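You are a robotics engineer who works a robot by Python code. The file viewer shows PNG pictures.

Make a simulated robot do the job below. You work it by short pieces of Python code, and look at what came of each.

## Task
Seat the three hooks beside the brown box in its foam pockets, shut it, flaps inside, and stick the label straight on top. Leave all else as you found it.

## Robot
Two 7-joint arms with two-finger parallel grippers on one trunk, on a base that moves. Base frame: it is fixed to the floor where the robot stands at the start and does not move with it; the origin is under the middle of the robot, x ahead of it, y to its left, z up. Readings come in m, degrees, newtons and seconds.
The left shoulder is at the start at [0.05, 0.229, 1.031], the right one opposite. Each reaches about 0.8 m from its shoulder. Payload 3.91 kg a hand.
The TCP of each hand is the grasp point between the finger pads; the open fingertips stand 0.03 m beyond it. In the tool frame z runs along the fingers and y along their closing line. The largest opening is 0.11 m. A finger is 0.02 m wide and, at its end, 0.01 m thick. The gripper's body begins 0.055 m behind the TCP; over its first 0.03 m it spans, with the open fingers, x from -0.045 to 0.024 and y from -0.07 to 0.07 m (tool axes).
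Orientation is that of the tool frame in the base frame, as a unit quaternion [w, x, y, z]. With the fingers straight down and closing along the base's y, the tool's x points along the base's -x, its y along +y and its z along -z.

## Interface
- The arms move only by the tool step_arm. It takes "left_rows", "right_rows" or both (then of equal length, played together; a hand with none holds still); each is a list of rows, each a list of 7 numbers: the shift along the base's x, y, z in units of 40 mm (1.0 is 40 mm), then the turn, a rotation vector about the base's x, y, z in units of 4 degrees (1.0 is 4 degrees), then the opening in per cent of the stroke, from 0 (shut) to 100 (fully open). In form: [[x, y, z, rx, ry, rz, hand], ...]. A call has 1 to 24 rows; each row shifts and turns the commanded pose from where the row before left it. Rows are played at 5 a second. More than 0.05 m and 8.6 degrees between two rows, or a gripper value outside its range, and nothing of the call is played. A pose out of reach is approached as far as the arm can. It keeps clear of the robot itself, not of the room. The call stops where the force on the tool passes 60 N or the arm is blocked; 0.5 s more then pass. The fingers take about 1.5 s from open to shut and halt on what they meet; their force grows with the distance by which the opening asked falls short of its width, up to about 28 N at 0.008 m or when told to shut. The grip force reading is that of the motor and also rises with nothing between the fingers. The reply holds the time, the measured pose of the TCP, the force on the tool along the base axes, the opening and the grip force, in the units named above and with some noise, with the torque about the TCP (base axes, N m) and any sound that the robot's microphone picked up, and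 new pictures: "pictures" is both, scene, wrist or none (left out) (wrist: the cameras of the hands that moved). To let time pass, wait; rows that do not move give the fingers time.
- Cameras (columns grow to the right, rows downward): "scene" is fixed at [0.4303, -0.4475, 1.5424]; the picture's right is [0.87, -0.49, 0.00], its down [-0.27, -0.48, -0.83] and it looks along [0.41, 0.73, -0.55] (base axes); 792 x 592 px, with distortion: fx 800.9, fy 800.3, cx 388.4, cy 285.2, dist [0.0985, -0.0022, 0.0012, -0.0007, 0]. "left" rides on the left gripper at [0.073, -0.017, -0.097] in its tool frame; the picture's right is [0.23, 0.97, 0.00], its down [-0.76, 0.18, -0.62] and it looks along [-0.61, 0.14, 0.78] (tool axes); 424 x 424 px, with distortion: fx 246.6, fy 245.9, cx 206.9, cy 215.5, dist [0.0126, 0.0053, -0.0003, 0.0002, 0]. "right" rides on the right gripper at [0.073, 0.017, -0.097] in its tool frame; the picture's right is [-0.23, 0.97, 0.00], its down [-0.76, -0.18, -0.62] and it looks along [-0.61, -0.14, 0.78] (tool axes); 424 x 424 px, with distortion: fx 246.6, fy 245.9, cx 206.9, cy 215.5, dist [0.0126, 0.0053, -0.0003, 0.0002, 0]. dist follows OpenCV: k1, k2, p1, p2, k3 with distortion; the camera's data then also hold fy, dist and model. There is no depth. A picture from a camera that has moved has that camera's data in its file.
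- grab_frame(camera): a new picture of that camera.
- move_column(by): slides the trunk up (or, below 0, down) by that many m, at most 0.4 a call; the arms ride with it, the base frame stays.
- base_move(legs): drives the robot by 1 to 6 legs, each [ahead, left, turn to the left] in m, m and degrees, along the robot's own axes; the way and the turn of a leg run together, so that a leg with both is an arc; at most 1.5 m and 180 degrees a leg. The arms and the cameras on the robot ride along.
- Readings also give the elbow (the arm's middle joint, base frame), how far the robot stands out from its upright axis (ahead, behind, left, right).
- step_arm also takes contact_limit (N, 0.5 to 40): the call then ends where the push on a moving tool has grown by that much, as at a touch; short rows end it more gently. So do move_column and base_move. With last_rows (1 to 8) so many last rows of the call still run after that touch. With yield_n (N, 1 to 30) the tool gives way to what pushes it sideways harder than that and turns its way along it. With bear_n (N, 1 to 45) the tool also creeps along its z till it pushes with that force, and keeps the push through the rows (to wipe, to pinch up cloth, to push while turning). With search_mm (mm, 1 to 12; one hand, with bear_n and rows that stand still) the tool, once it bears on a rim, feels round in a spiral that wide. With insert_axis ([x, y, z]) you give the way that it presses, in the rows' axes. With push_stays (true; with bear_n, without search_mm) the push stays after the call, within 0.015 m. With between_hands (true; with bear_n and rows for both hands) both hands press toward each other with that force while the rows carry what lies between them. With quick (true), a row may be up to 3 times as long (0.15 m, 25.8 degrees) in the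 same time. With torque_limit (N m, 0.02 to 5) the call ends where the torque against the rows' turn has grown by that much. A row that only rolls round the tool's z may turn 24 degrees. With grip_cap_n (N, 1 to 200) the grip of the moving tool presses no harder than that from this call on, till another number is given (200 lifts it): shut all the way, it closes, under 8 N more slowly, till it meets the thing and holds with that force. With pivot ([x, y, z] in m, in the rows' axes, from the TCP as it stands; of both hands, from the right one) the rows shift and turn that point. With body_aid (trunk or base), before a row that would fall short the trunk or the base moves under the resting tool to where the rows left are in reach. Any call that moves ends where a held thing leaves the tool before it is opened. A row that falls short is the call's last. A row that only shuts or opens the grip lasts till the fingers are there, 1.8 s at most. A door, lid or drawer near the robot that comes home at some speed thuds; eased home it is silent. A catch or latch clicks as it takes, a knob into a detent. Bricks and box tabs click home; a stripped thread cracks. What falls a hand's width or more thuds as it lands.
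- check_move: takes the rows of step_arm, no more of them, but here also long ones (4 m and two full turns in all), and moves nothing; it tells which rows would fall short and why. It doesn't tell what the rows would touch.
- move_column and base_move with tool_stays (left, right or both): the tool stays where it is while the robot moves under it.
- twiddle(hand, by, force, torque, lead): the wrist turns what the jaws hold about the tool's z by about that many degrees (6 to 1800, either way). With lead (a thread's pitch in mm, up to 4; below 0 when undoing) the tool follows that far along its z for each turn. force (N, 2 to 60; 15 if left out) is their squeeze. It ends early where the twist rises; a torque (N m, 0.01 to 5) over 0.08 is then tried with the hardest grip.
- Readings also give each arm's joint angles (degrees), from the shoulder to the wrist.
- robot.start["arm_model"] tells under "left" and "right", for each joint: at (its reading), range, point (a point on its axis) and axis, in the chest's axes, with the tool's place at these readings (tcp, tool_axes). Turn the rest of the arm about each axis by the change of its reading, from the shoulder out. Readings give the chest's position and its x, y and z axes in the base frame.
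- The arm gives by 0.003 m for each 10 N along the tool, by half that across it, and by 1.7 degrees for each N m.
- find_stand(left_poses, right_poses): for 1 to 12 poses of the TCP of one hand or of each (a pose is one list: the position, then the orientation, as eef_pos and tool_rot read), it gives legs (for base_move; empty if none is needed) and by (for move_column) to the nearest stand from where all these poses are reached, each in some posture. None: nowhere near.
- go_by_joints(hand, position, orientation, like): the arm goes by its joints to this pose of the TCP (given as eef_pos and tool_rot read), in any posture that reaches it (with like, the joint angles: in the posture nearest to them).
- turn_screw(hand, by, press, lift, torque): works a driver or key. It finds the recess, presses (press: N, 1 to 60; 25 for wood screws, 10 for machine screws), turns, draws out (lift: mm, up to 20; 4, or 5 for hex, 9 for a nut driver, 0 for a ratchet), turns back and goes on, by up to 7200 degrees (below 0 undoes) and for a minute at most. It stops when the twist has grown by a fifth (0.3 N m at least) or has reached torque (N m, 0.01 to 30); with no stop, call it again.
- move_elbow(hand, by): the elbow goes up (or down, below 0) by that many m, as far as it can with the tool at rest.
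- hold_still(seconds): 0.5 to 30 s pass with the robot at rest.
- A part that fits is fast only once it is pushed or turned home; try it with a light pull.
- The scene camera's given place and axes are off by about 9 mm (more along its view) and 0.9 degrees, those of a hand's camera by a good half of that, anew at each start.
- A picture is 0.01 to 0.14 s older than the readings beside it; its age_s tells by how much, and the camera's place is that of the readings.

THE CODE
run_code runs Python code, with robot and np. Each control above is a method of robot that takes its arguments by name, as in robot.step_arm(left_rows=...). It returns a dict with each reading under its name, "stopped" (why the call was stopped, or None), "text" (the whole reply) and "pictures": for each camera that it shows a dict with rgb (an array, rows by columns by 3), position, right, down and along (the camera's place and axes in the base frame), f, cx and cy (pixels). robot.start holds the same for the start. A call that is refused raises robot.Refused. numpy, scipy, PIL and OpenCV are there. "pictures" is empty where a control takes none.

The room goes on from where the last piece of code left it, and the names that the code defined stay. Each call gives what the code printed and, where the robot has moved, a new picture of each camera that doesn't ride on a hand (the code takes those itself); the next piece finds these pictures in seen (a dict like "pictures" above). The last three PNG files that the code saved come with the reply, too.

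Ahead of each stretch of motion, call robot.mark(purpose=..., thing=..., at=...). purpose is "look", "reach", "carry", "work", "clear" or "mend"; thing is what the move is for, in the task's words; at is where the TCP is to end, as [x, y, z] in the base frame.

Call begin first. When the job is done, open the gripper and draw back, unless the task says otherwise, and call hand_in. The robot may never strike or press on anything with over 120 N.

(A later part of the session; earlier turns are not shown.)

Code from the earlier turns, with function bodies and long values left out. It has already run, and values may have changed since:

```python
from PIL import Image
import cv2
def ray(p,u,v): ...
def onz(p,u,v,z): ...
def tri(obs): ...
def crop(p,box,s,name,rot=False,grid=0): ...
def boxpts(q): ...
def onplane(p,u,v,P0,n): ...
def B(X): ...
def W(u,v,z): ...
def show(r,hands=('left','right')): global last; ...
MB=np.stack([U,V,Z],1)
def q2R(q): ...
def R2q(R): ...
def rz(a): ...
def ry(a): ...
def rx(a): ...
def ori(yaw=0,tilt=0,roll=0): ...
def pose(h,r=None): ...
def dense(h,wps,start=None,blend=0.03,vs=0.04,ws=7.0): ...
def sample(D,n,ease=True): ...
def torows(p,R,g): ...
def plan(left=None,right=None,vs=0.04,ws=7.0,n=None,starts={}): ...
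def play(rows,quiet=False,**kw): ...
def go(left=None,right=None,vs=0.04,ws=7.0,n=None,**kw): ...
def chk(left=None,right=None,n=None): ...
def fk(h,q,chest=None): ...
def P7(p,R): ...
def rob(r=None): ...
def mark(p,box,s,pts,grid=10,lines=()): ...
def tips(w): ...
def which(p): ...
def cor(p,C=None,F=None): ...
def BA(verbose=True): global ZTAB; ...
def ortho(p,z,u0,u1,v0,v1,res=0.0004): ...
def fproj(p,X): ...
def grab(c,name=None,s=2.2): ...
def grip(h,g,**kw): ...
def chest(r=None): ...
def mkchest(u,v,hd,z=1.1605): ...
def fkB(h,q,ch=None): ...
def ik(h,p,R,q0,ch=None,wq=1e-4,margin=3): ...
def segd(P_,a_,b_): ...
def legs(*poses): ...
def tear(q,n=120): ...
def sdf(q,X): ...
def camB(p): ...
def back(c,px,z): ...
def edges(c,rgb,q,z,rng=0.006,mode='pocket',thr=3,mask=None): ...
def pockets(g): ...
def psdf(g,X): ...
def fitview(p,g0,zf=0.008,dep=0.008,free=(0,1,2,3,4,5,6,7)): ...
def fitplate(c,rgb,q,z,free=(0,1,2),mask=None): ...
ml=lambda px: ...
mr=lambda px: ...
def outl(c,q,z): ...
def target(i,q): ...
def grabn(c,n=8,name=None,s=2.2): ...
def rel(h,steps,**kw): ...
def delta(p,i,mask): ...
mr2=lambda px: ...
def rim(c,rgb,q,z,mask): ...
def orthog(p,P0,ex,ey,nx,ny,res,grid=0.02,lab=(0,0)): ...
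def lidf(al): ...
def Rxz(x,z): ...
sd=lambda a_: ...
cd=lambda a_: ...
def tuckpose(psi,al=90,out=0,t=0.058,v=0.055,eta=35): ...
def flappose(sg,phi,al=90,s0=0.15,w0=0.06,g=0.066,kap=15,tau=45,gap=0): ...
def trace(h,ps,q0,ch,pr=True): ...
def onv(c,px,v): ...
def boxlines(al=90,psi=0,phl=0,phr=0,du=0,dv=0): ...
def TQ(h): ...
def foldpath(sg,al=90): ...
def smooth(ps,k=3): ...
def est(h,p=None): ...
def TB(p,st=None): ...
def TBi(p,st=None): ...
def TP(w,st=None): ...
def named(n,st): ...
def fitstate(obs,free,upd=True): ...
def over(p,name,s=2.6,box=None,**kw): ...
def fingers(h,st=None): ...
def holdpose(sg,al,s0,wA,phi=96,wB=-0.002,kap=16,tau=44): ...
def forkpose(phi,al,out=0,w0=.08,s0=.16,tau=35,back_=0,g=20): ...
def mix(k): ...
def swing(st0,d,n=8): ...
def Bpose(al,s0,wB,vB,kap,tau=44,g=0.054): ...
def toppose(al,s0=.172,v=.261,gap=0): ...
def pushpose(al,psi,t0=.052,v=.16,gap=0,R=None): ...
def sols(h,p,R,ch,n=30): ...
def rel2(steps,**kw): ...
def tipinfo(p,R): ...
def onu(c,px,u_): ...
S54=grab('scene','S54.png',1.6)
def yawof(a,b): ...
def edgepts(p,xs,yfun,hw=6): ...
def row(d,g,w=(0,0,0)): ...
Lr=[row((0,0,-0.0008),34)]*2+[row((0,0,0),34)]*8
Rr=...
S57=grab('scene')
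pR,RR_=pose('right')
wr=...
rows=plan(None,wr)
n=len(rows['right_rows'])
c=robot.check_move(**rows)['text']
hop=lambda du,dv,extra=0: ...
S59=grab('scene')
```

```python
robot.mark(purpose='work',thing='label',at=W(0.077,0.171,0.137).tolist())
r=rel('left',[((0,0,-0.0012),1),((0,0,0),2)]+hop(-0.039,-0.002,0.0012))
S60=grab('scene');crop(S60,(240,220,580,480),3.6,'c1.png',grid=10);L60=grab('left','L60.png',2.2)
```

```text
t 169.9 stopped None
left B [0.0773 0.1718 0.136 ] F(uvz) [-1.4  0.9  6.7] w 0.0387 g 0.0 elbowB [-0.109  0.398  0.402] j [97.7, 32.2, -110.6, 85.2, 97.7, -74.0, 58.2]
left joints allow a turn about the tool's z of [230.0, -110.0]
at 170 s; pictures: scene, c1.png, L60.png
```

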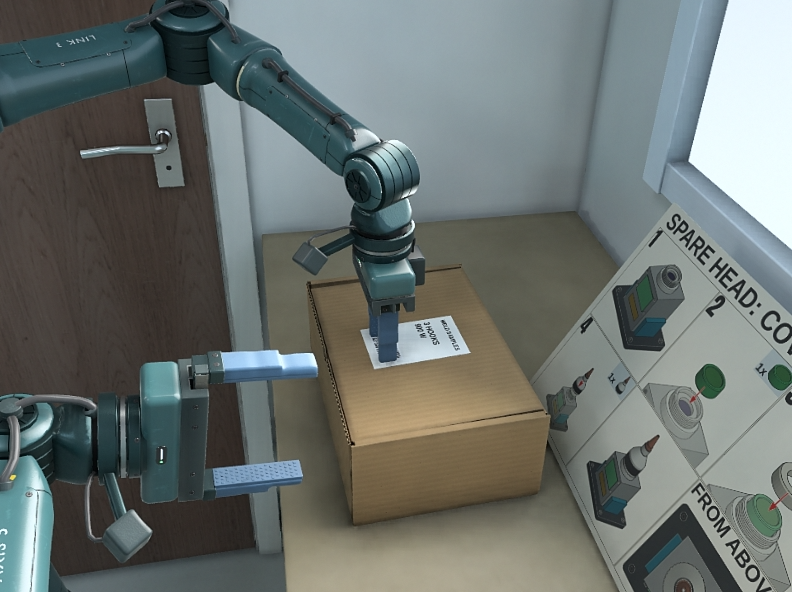

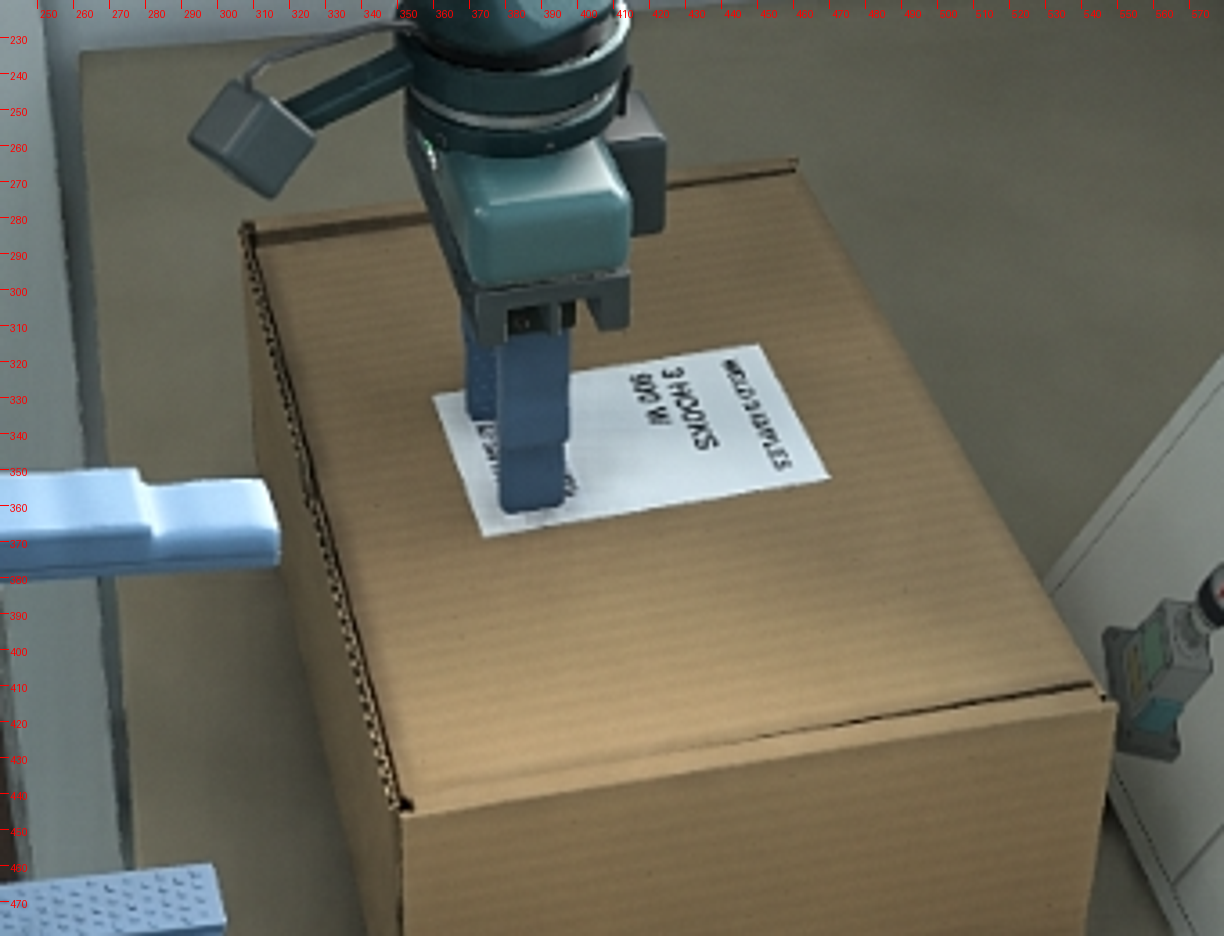

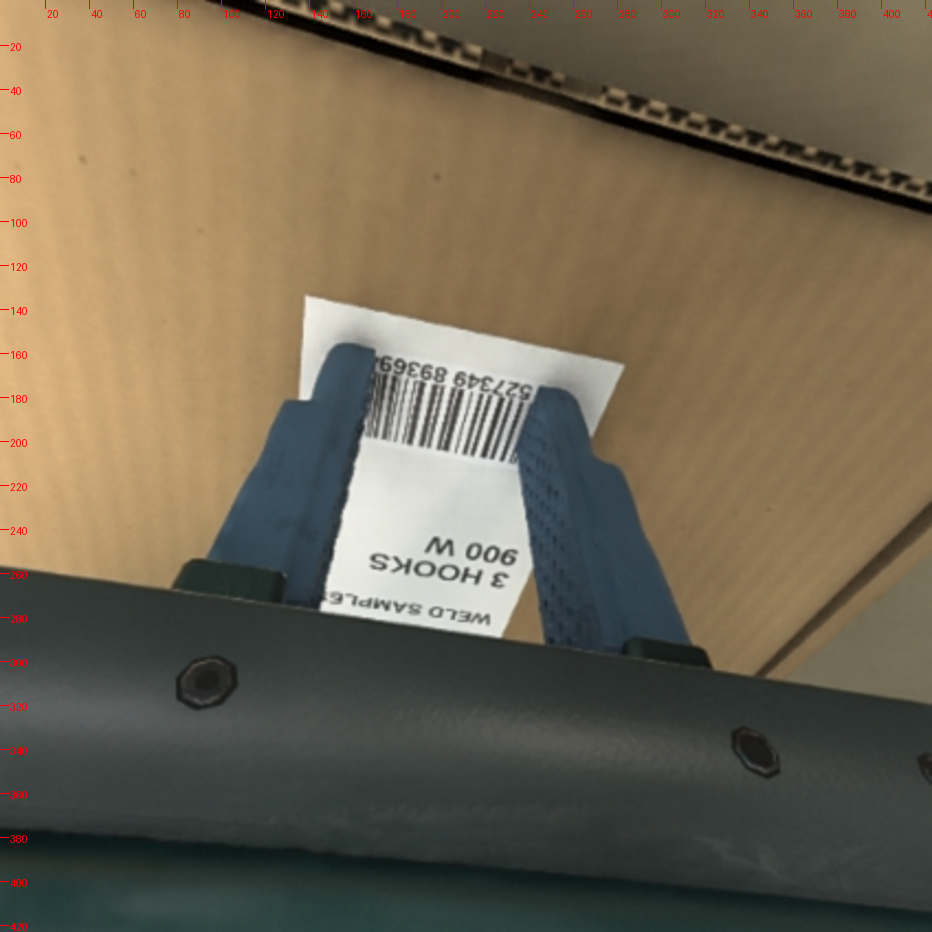

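```python
robot.mark(purpose='work',thing='label',at=W(0.067,0.171,0.136).tolist())
r=rel('left',[((-0.010,-0.0007,0),4)])
S61=grab('scene');crop(S61,(240,220,580,480),3.6,'c1.png',grid=10);L61=grab('left','L61.png',2.2)
def shift(a,b,box):
    A=cv2.cvtColor(a['rgb'],cv2.COLOR_RGB2GRAY);Bb=cv2.cvtColor(b['rgb'],cv2.COLOR_RGB2GRAY)
    p=np.array(box,np.float32).reshape(-1,1,2);q,st,_=cv2.calcOpticalFlowPyrLK(A,Bb,p,None,winSize=(13,13),maxLevel=1);return (q-p)[:,0].round(2)
print(shift(S60,S61,[(470,352),(450,316),(352,443),(546,412),(461,265),(354,523)]))
```

```text
t 171.0 stopped None
left B [0.0685 0.17   0.137 ] F(uvz) [ 2.6 -0.5  4.4] w 0.0387 g 0.1 elbowB [-0.112  0.397  0.408] j [98.1, 33.0, -110.7, 88.0, 96.8, -73.7, 60.2]
left joints allow a turn about the tool's z of [230.0, -110.0]
[[-0.38  0.03]
 [-0.3   0.07]
 [-0.38  0.15]
 [-0.3   0.14]
 [-0.41  0.08]
 [-0.28 -0.03]]
at 171 s; pictures: scene, c1.png, L61.png
```

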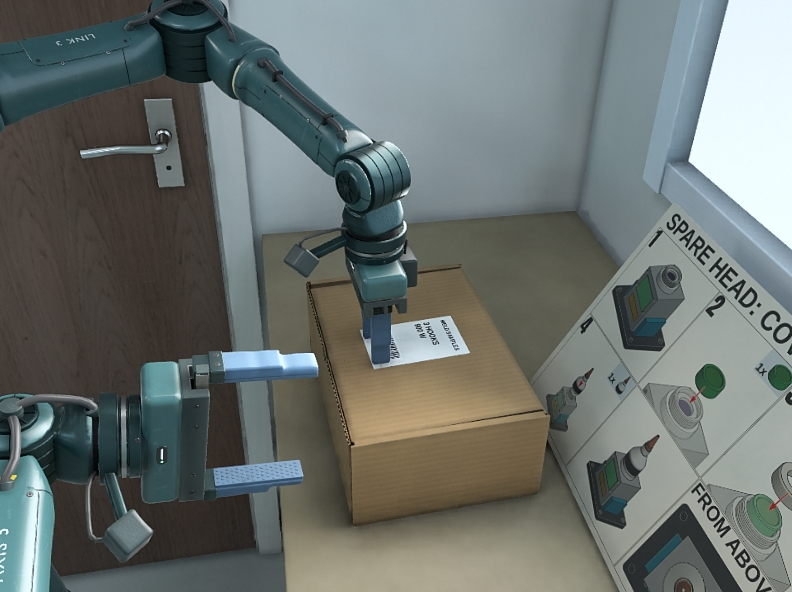

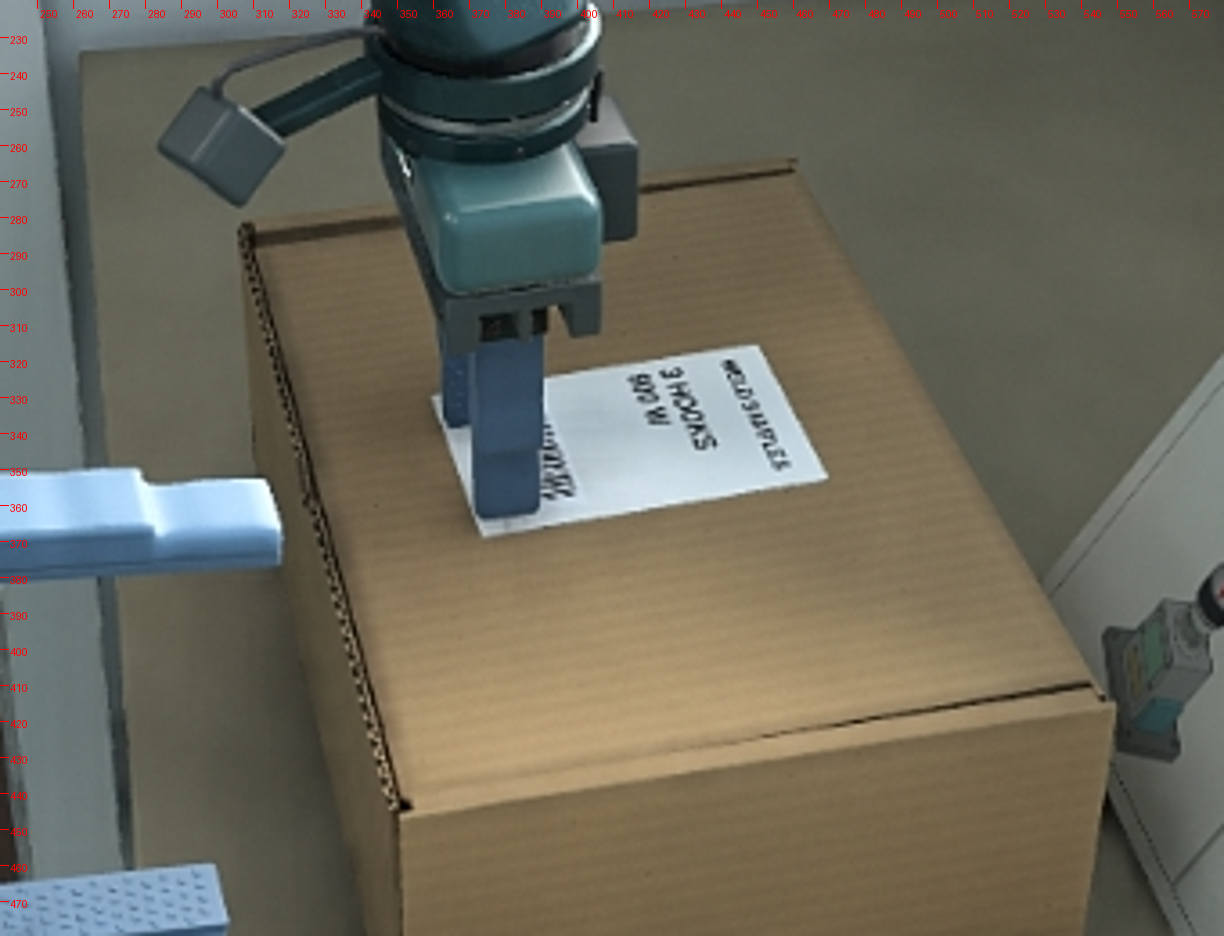

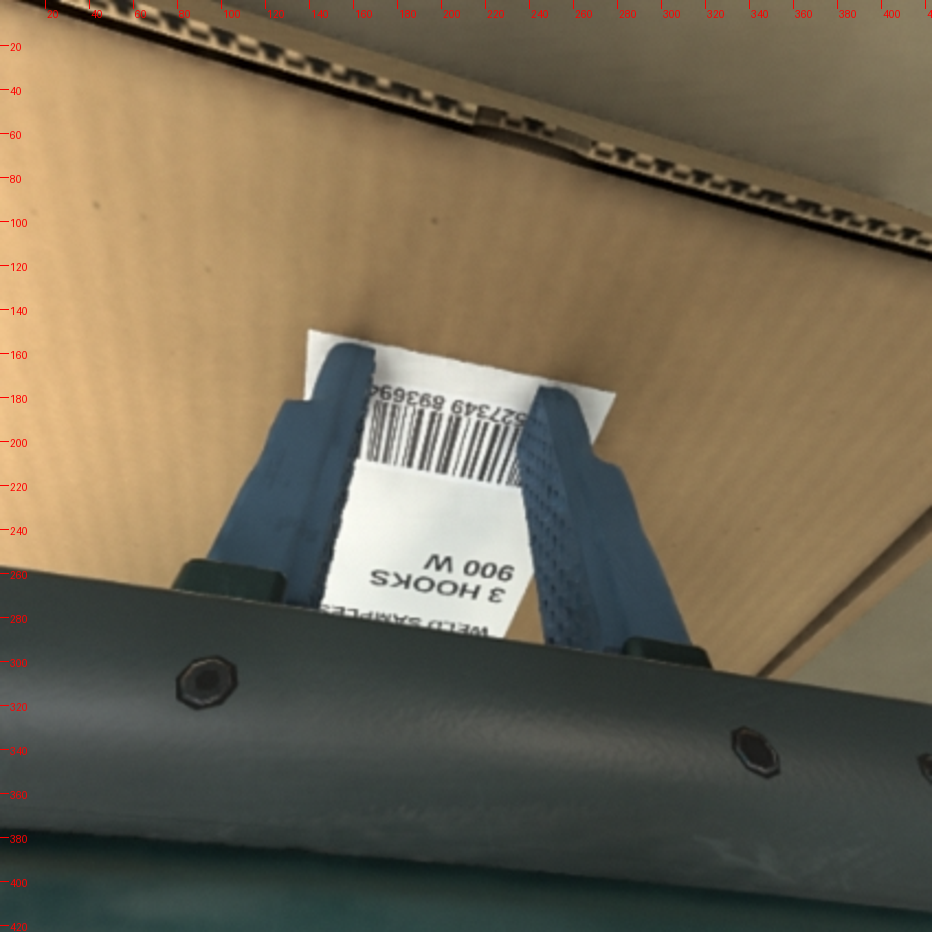

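```python
robot.mark(purpose='work',thing='label',at=W(0.163,0.178,0.140).tolist())
r=rel('left',[((0.048,0.0036,0.002),10),((0.048,0.0036,0.0016),10)],contact_limit=11)
S62=grab('scene');crop(S62,(240,220,580,480),3.6,'c1.png',grid=10);L62=grab('left','L62.png',2.2)
print(shift(S59,S62,[(373,368),(360,329),(352,443),(546,412),(308,284),(354,523)]))
```

```text
t 172.2 stopped stopped in row 3 (left hand): the force on the tool changed by as much as was asked; the commanded pose now lies on the row's line, as far along as the tool got
left B [0.0761 0.1706 0.1365] F(uvz) [2.5 0.6 3.7] w 0.0387 g 0.1 elbowB [-0.11   0.396  0.404] j [97.6, 32.5, -110.1, 86.2, 97.1, -74.2, 58.9]
left joints allow a turn about the tool's z of [230.0, -110.0]
stopped in row 3 (left hand) the force on the tool changed by as much as was asked; the commanded pose now lies on the row's line, as far along as the tool got
[[ 1.91 -0.66]
 [ 4.95  9.41]
 [ 0.55 -0.3 ]
 [ 0.43 -0.04]
 [ 0.39  0.18]
 [ 0.32 -0.06]]
at 172 s; pictures: scene, c1.png, L62.png
```

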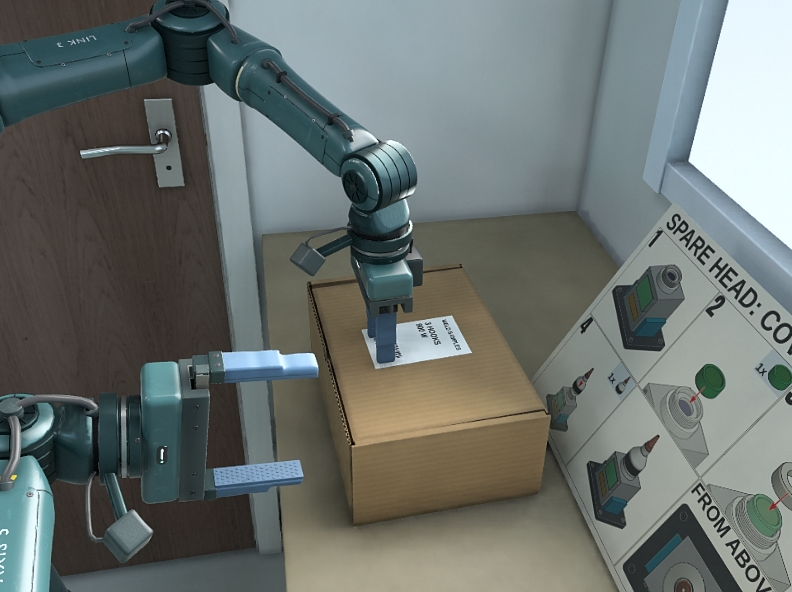

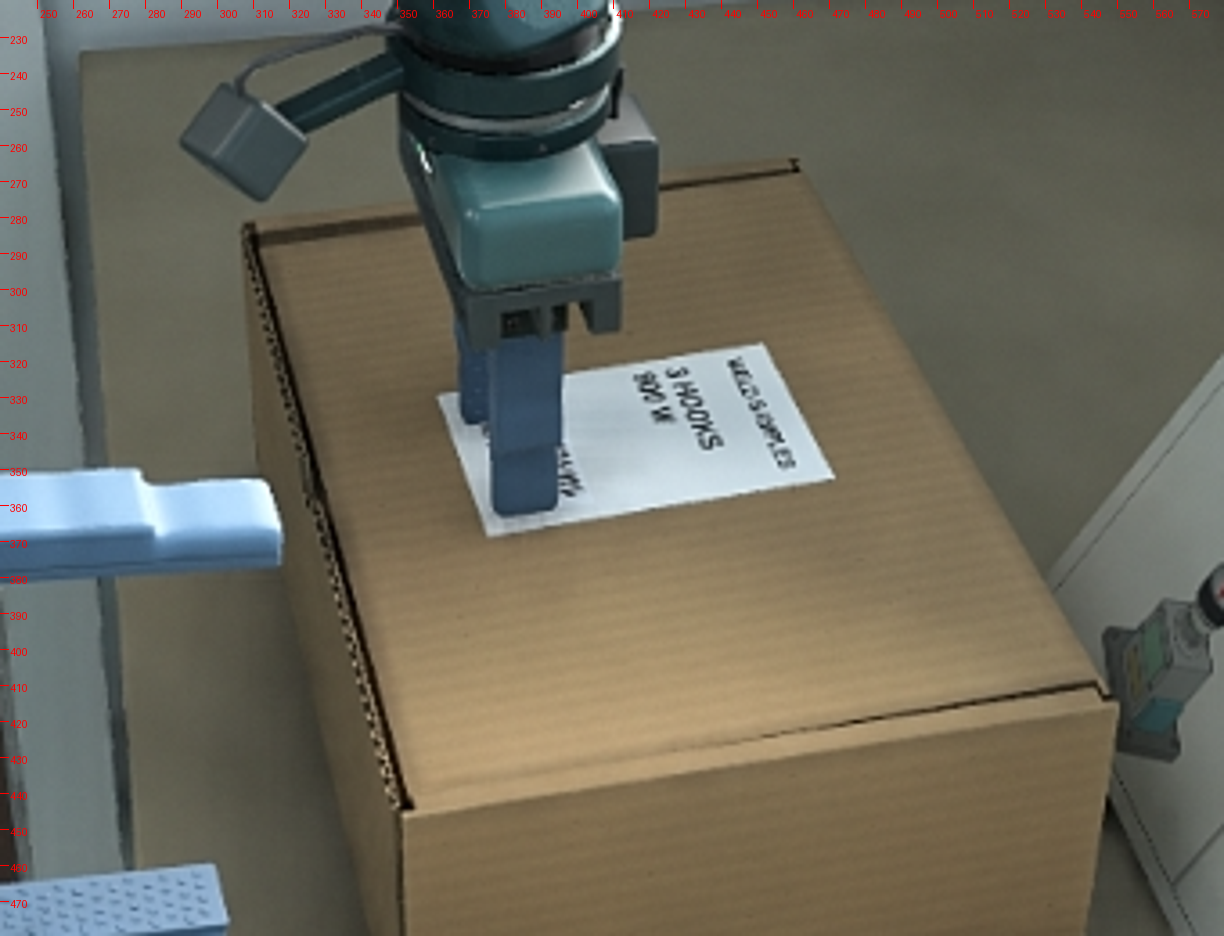

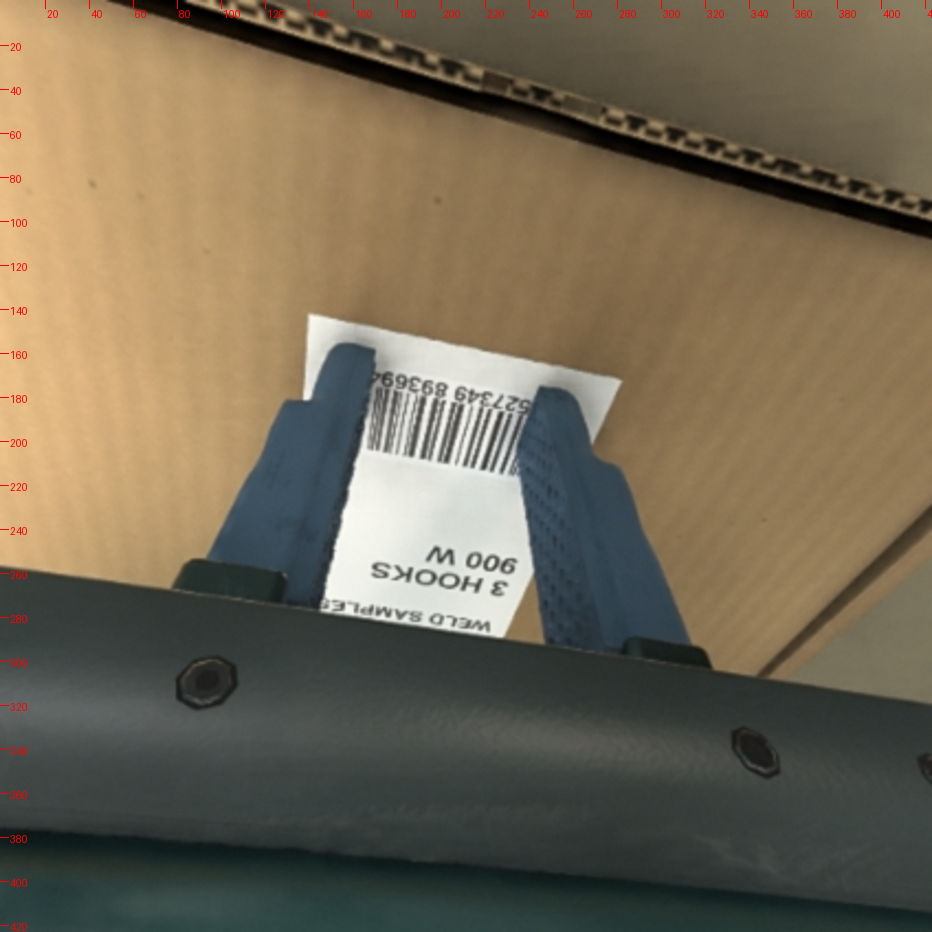

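```python
print('label far corners',shift(S60,S62,[(470,352),(450,316),(430,330)]).tolist())
print('box',shift(S60,S62,[(354,523),(540,492),(547,416),(308,283)]).tolist())
ims=[]
for p in (L60,L61,L62):
    ims.append(orthog(p,(0.10,0.26,0.107),(0,-1,0),(-1,0,0),900,500,0.0002,lab=(1,0)))
    c=camB(p)
o=Image.new('RGB',(900,1500));[o.paste(im,(0,500*i)) for i,im in enumerate(ims)];o.save('o1.png')
for p,px in((L60,[(437,177),(306,295),(624,366),(480,58)]),(L61,[(434,220),(309,329),(616,393),(476,114)]),(L62,[(438,200),(309,314),(622,381),(484,76)])):
    P=back(camB(p),np.array(px)/2.2-.5,0.107);print(P.round(4).tolist(),'label-speck',(P[1]-P[0]).round(4),'speck-wall',(P[0]-P[3]).round(4))
o=Image.new('RGB',(1200,800))
for i,p in enumerate((S54,S60,S62)):
    for j,b in enumerate(((520,392,560,432),(335,420,375,460))):
        o.paste(Image.fromarray(p['rgb']).crop(b).resize((400,400),Image.BICUBIC),(400*i,400*j))
o.save('o2.png')
```

```text
label far corners [[1.3200000524520874, -0.1599999964237213], [1.2000000476837158, -0.11999999731779099], [1.2899999618530273, -0.20999999344348907]]
box [[0.25999999046325684, -0.09000000357627869], [0.18000000715255737, 0.019999999552965164], [0.38999998569488525, 0.019999999552965164], [0.3499999940395355, 0.25999999046325684]]
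[[0.0307, 0.1548], [0.061, 0.1339], [0.0556, 0.2077], [0.0115, 0.1568]] label-speck [ 0.0303 -0.0208] speck-wall [ 0.0192 -0.0021]
[[0.03, 0.1553], [0.0609, 0.1344], [0.0549, 0.2091], [0.0107, 0.1577]] label-speck [ 0.0309 -0.0209] speck-wall [ 0.0193 -0.0024]
[[0.0321, 0.1556], [0.0632, 0.1344], [0.0573, 0.2095], [0.011, 0.1579]] label-speck [ 0.0311 -0.0212] speck-wall [ 0.0211 -0.0023]
at 172 s; pictures: o1.png, o2.png
```

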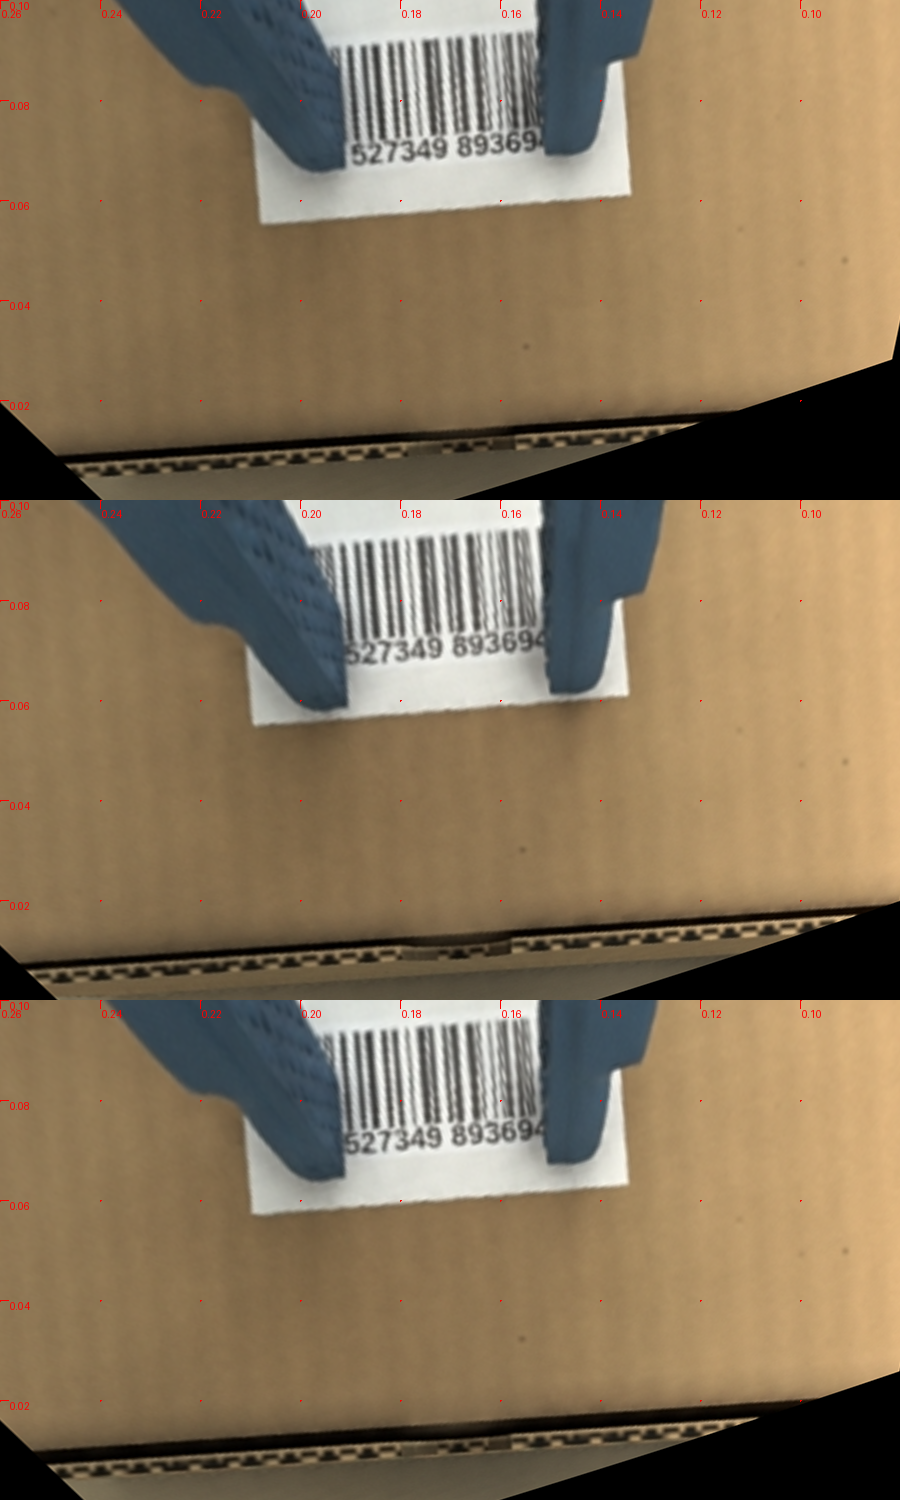

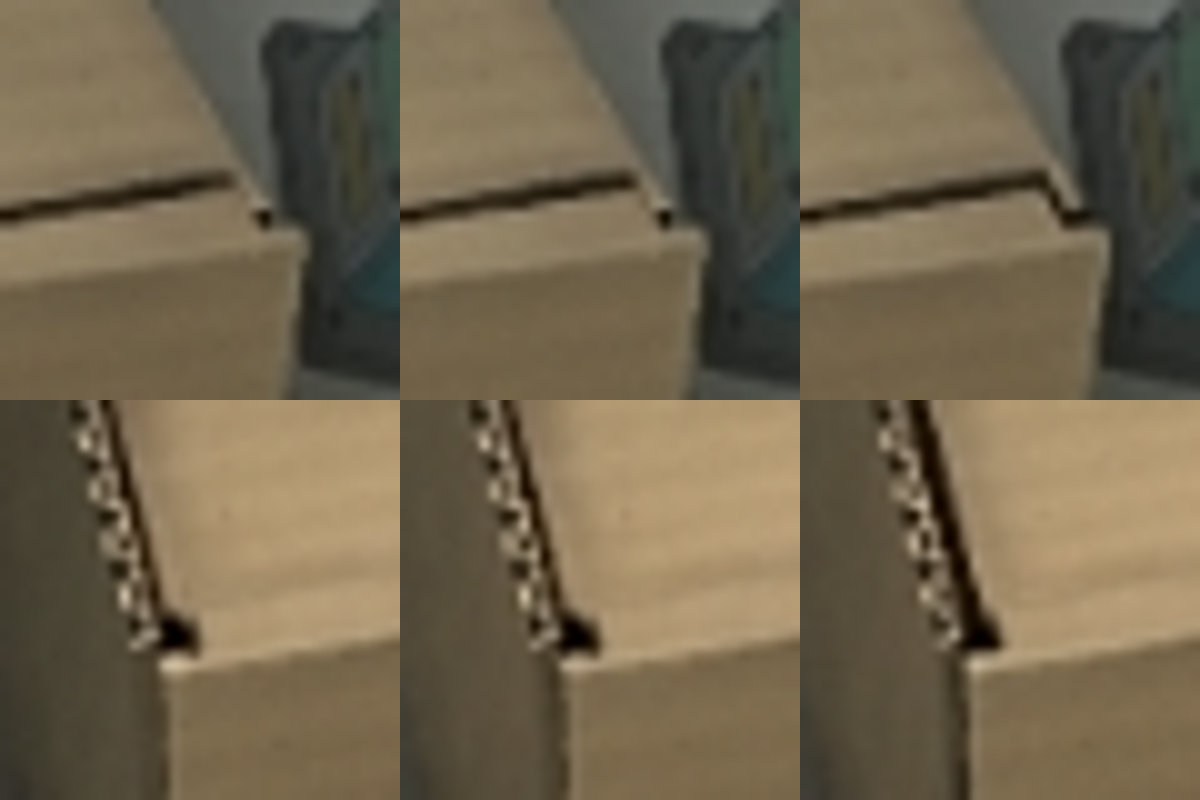

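```python
robot.mark(purpose='work',thing='label',at=W(0.080,0.171,0.137).tolist())
r=rel('left',[((0,0,0.007),1),((0.008,0.0007,0.007),1),((0.070,0.006,0.002),4),((0.008,0.0007,-0.005),1),((0,0,-0.010),4)])
f=np.array(r['left_contact_force'])
if not r['stopped'] and f[2]<14:
    r=rel('left',[((-0.083,-0.0065,-0.0024),17)],contact_limit=11)
S63=grab('scene');crop(S63,(240,220,580,480),3.6,'c1.png',grid=10);L63=grab('left','L63.png',2.2)
print('label far corners',shift(S60,S63,[(470,352),(450,316),(430,330)]).tolist())
print('box',shift(S60,S63,[(354,523),(540,492),(547,416),(308,283)]).tolist())
```

```text
t 174.8 stopped None
left B [0.1598 0.179  0.1402] F(uvz) [0.6 0.6 6.5] w 0.0387 g 0.1 elbowB [-0.09   0.339  0.391] j [94.1, 21.4, -108.6, 56.9, 102.3, -77.4, 40.9]
left joints allow a turn about the tool's z of [210.0, -130.0]
t 176.0 stopped stopped in row 3 (left hand): the force on the tool changed by as much as was asked; the commanded pose now lies on the row's line, as far along as the tool got
left B [0.1546 0.1775 0.1395] F(uvz) [-0.2  0.2 -0.1] w 0.0388 g 0.0 elbowB [-0.089  0.345  0.39 ] j [94.4, 22.5, -108.4, 59.8, 101.4, -76.9, 42.8]
left joints allow a turn about the tool's z of [210.0, -130.0]
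stopped in row 3 (left hand) the force on the tool changed by as much as was asked; the commanded pose now lies on the row's line, as far along as the tool got
label far corners [[-0.7099999785423279, -0.25], [-9.470000267028809, 12.890000343322754], [0.10000000149011612, -0.019999999552965164]]
box [[-0.18000000715255737, 0.019999999552965164], [-0.029999999329447746, 0.05000000074505806], [-0.09000000357627869, 0.09000000357627869], [-0.029999999329447746, 0.0]]
at 176 s; pictures: scene, c1.png, L63.png
```

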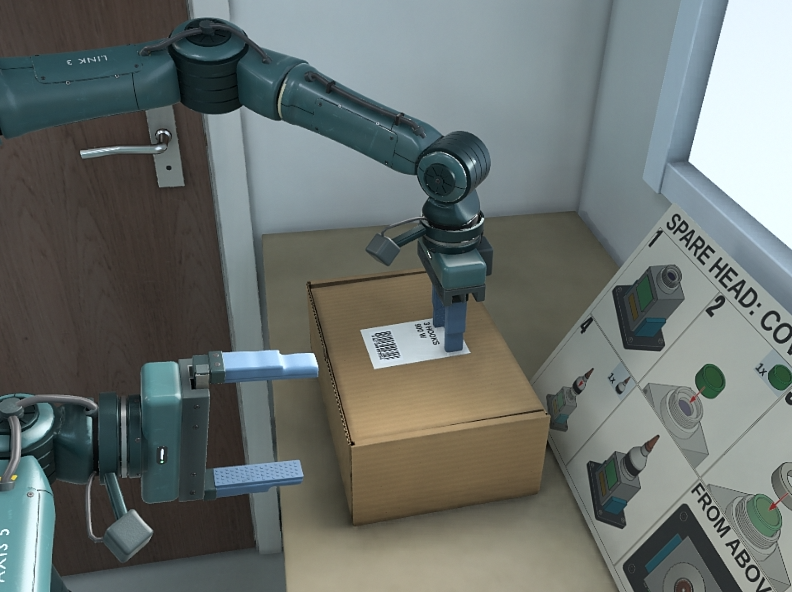

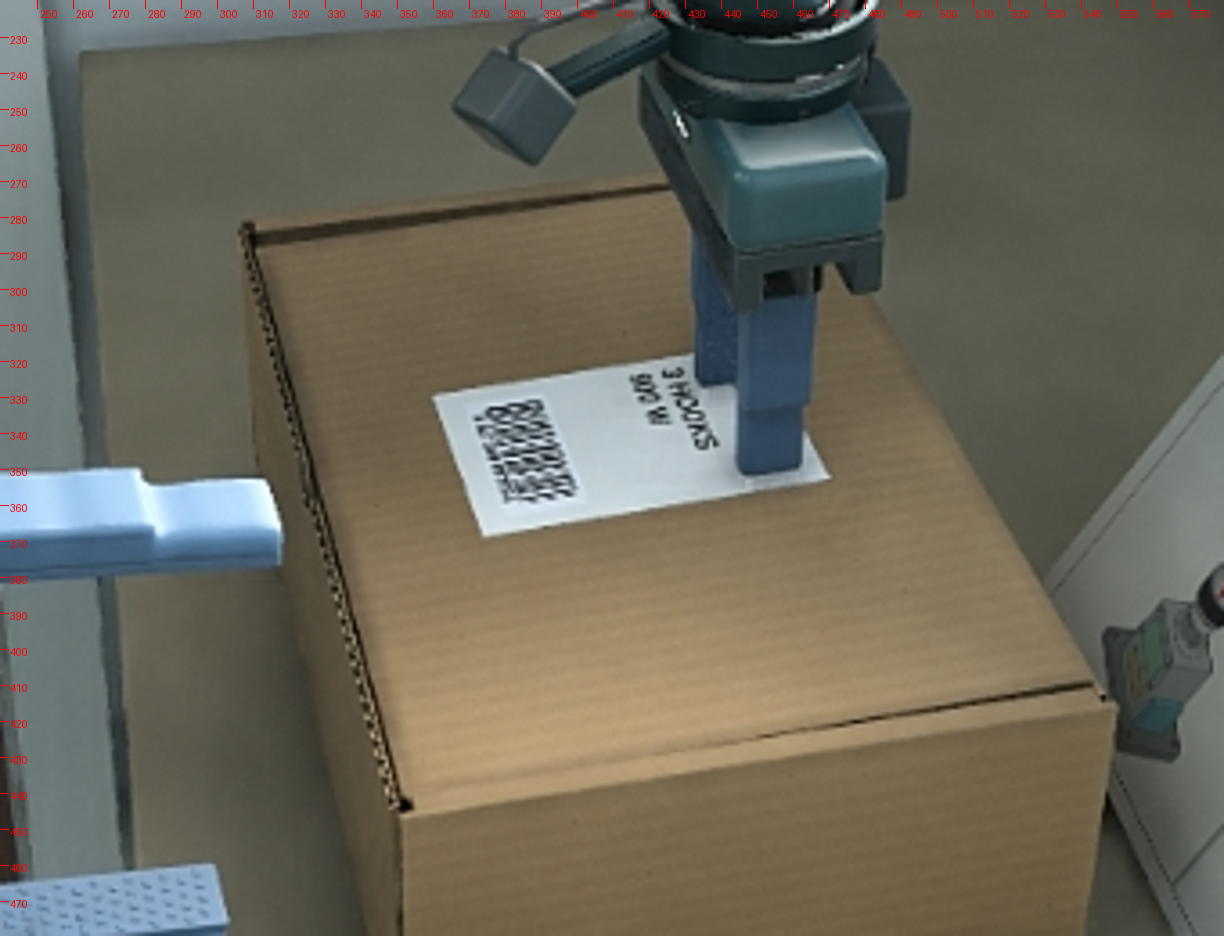

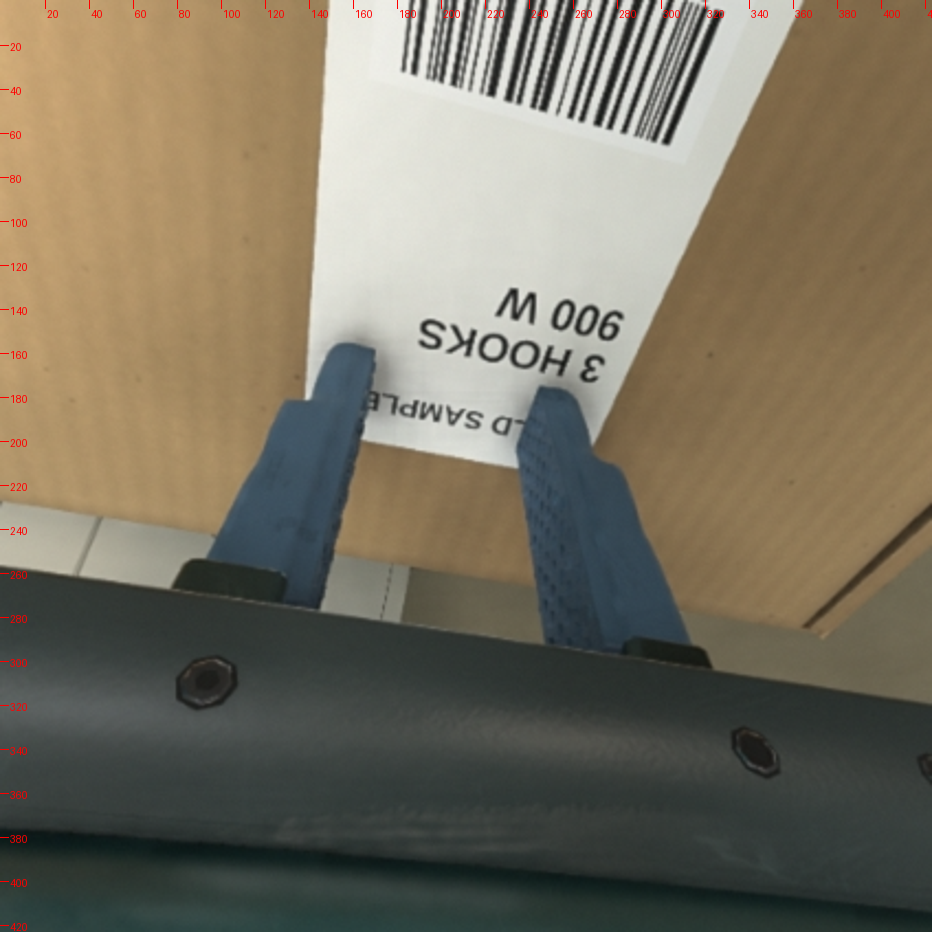

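```python
wl=[((0.153,0.178,0.165),ori(4),34,0.012),((0.12,0.215,0.23),ori(4),75,0.028),((0.075,0.27,0.27),ori(4),100,0.025)]
rows=plan(wl,None)
c=robot.check_move(**rows)['text'];print(len(rows['left_rows']),c)
if 'every row is in reach' in c:
    robot.mark(purpose='clear',thing='label',at=W(0.075,0.27,0.27).tolist())
    r=play(rows)
    r=robot.hold_still(seconds=2);show(r)
    S64=grab('scene');crop(S64,(280,240,580,540),3.6,'c1.png',grid=10);L64=grab('left','L64.png',2.2)
    im=orthog(S64,(0.26,0.36,0.109),(0,-1,0),(-1,0,0),950,700,0.0004,lab=(1,0));im.save('o1.png')
    print('label',shift(S59,S64,[(470,352),(450,316),(373,368),(360,329)]).tolist())
    print('box',shift(S59,S64,[(354,523),(540,492),(547,416),(308,283)]).tolist())
```

```text
10 every row is in reach
t 178.3 stopped None
left B [0.0747 0.2687 0.2703] F(uvz) [ 0.5 -0.1 -0.7] w 0.11 g 0.0 elbowB [-0.159  0.458  0.45 ] j [111.3, 45.7, -105.7, 86.6, 104.6, -90.5, 46.3]
left joints allow a turn about the tool's z of [220.0, -130.0]
t 180.3 stopped None
left B [0.0748 0.2685 0.2702] F(uvz) [-0.1  0.2 -0.5] w 0.11 g 0.1 elbowB [-0.162  0.456  0.45 ] j [111.3, 45.6, -105.7, 86.5, 104.6, -90.6, 46.2]
right B [-0.0508 -0.06    0.2194] F(uvz) [-0.6  0.2  0. ] w 0.11 g 0.0 elbowB [-0.217 -0.381  0.225] j [55.3, 37.8, -91.4, 140.1, -26.8, -91.2, -4.2]
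label [[0.17000000178813934, 0.05999999865889549], [-0.07999999821186066, -0.36000001430511475], [-0.23000000417232513, 0.3499999940395355], [-0.5299999713897705, -0.3499999940395355]]
box [[-0.10000000149011612, 0.07000000029802322], [0.03999999910593033, 0.05999999865889549], [-0.05999999865889549, 0.03999999910593033], [0.05999999865889549, 0.03999999910593033]]
at 180 s; pictures: scene, c1.png, L64.png, o1.png
```

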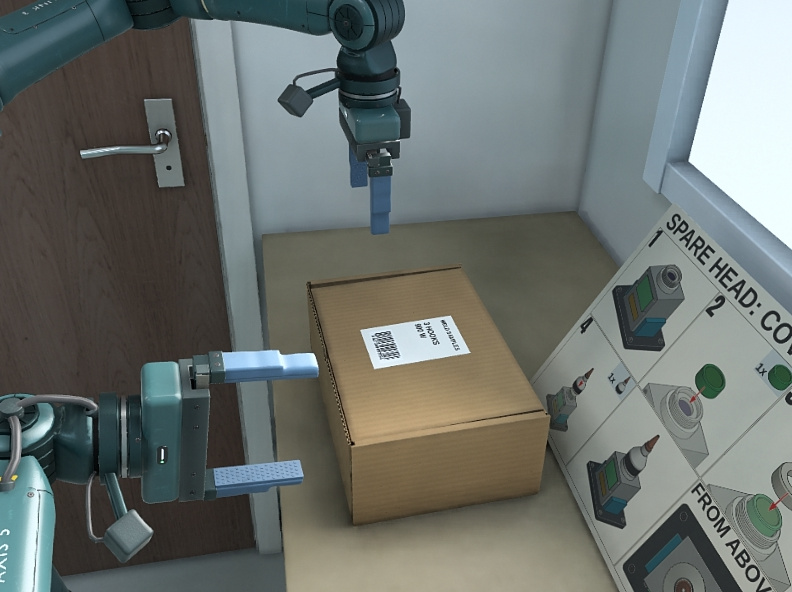

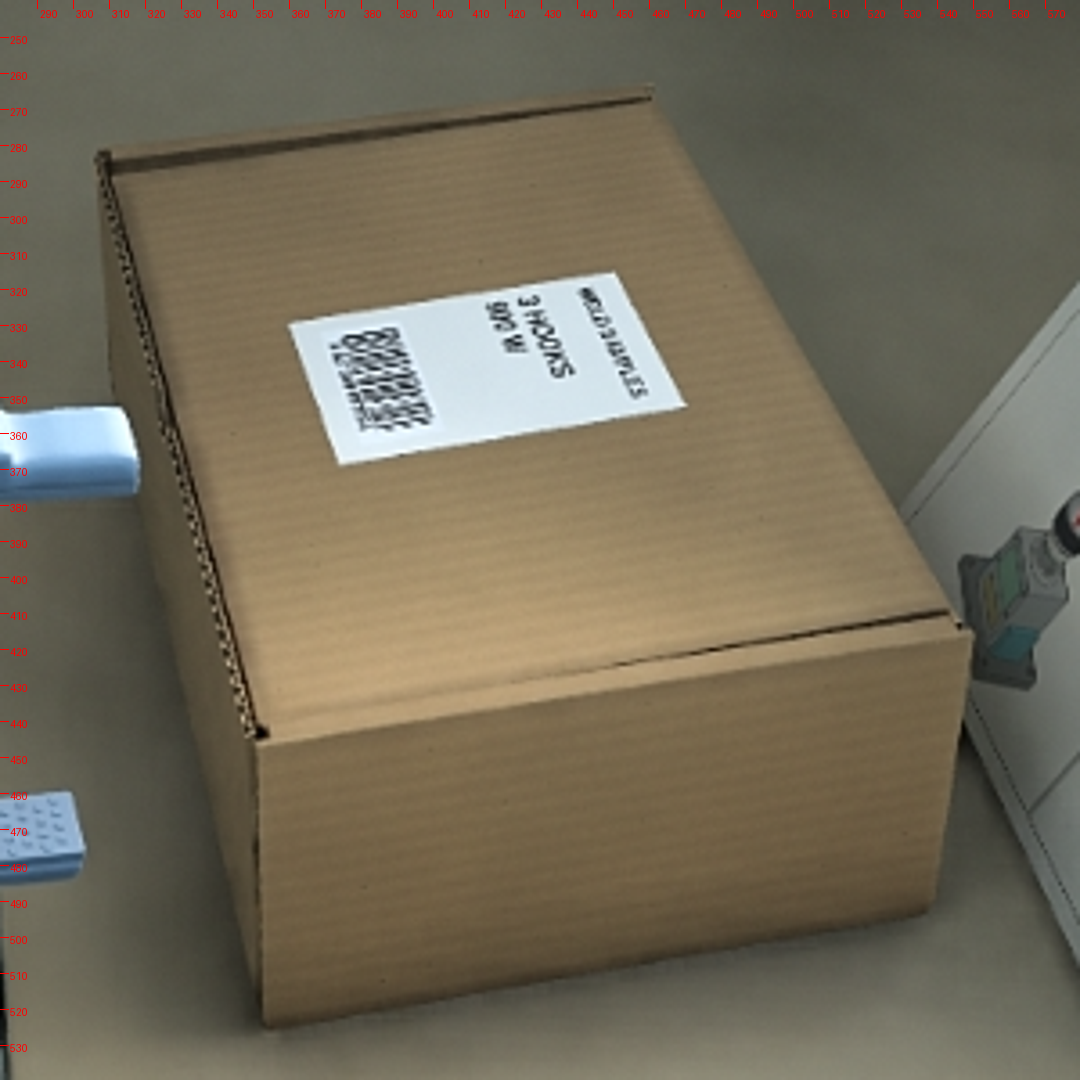

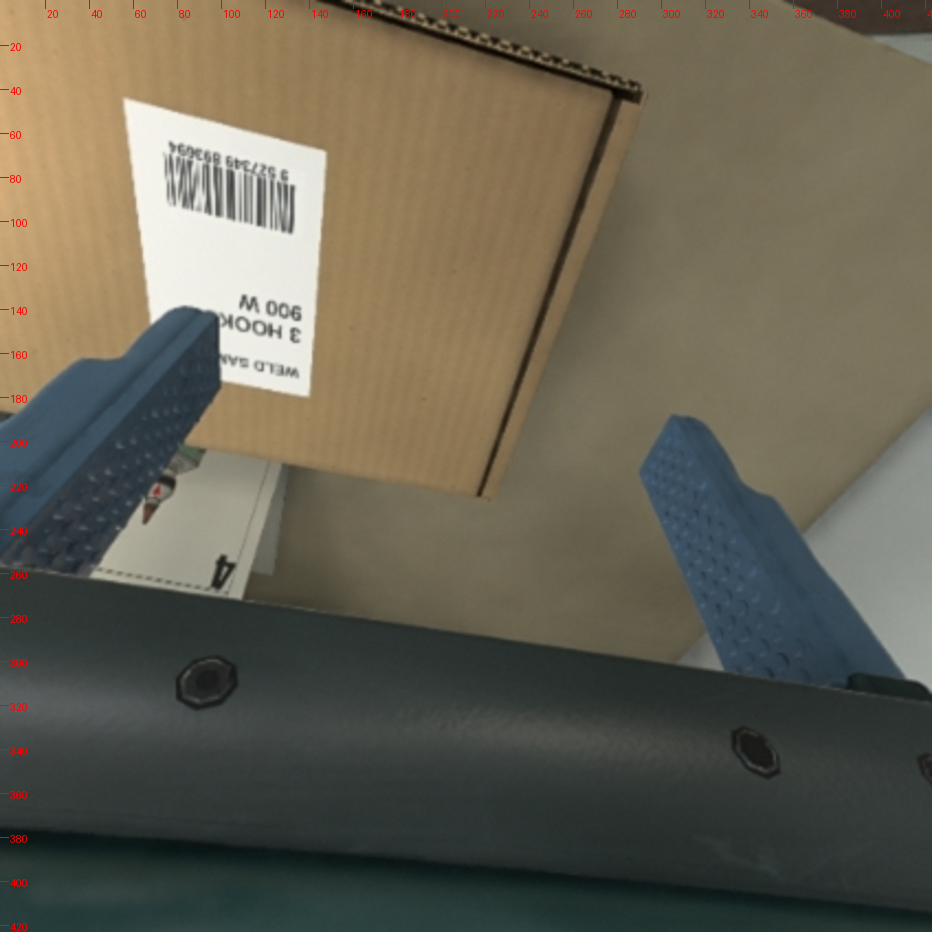

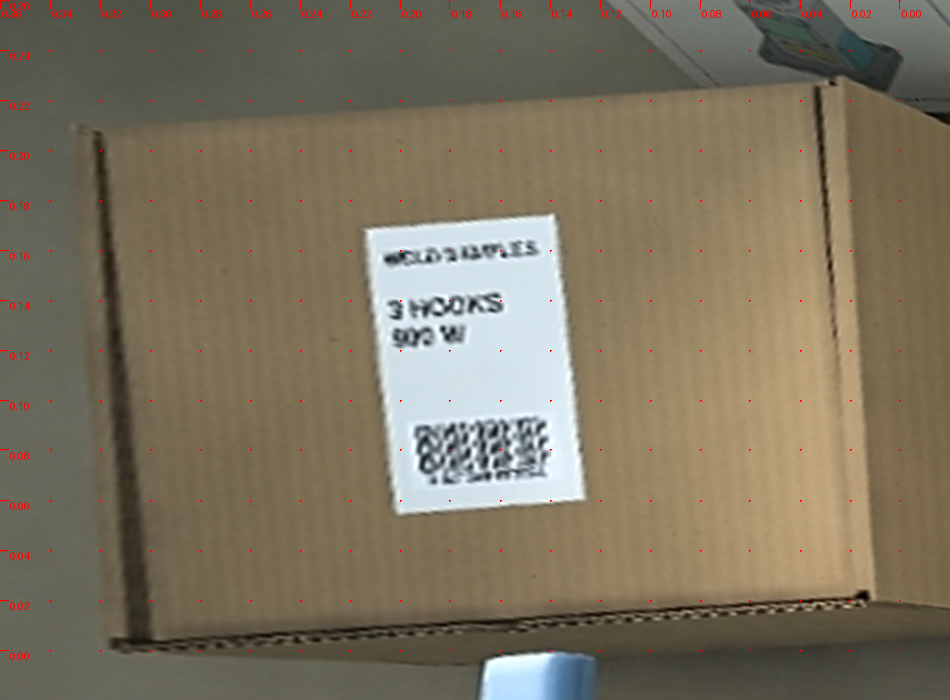

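Request:
hand_in()

```text
Handed in.
```

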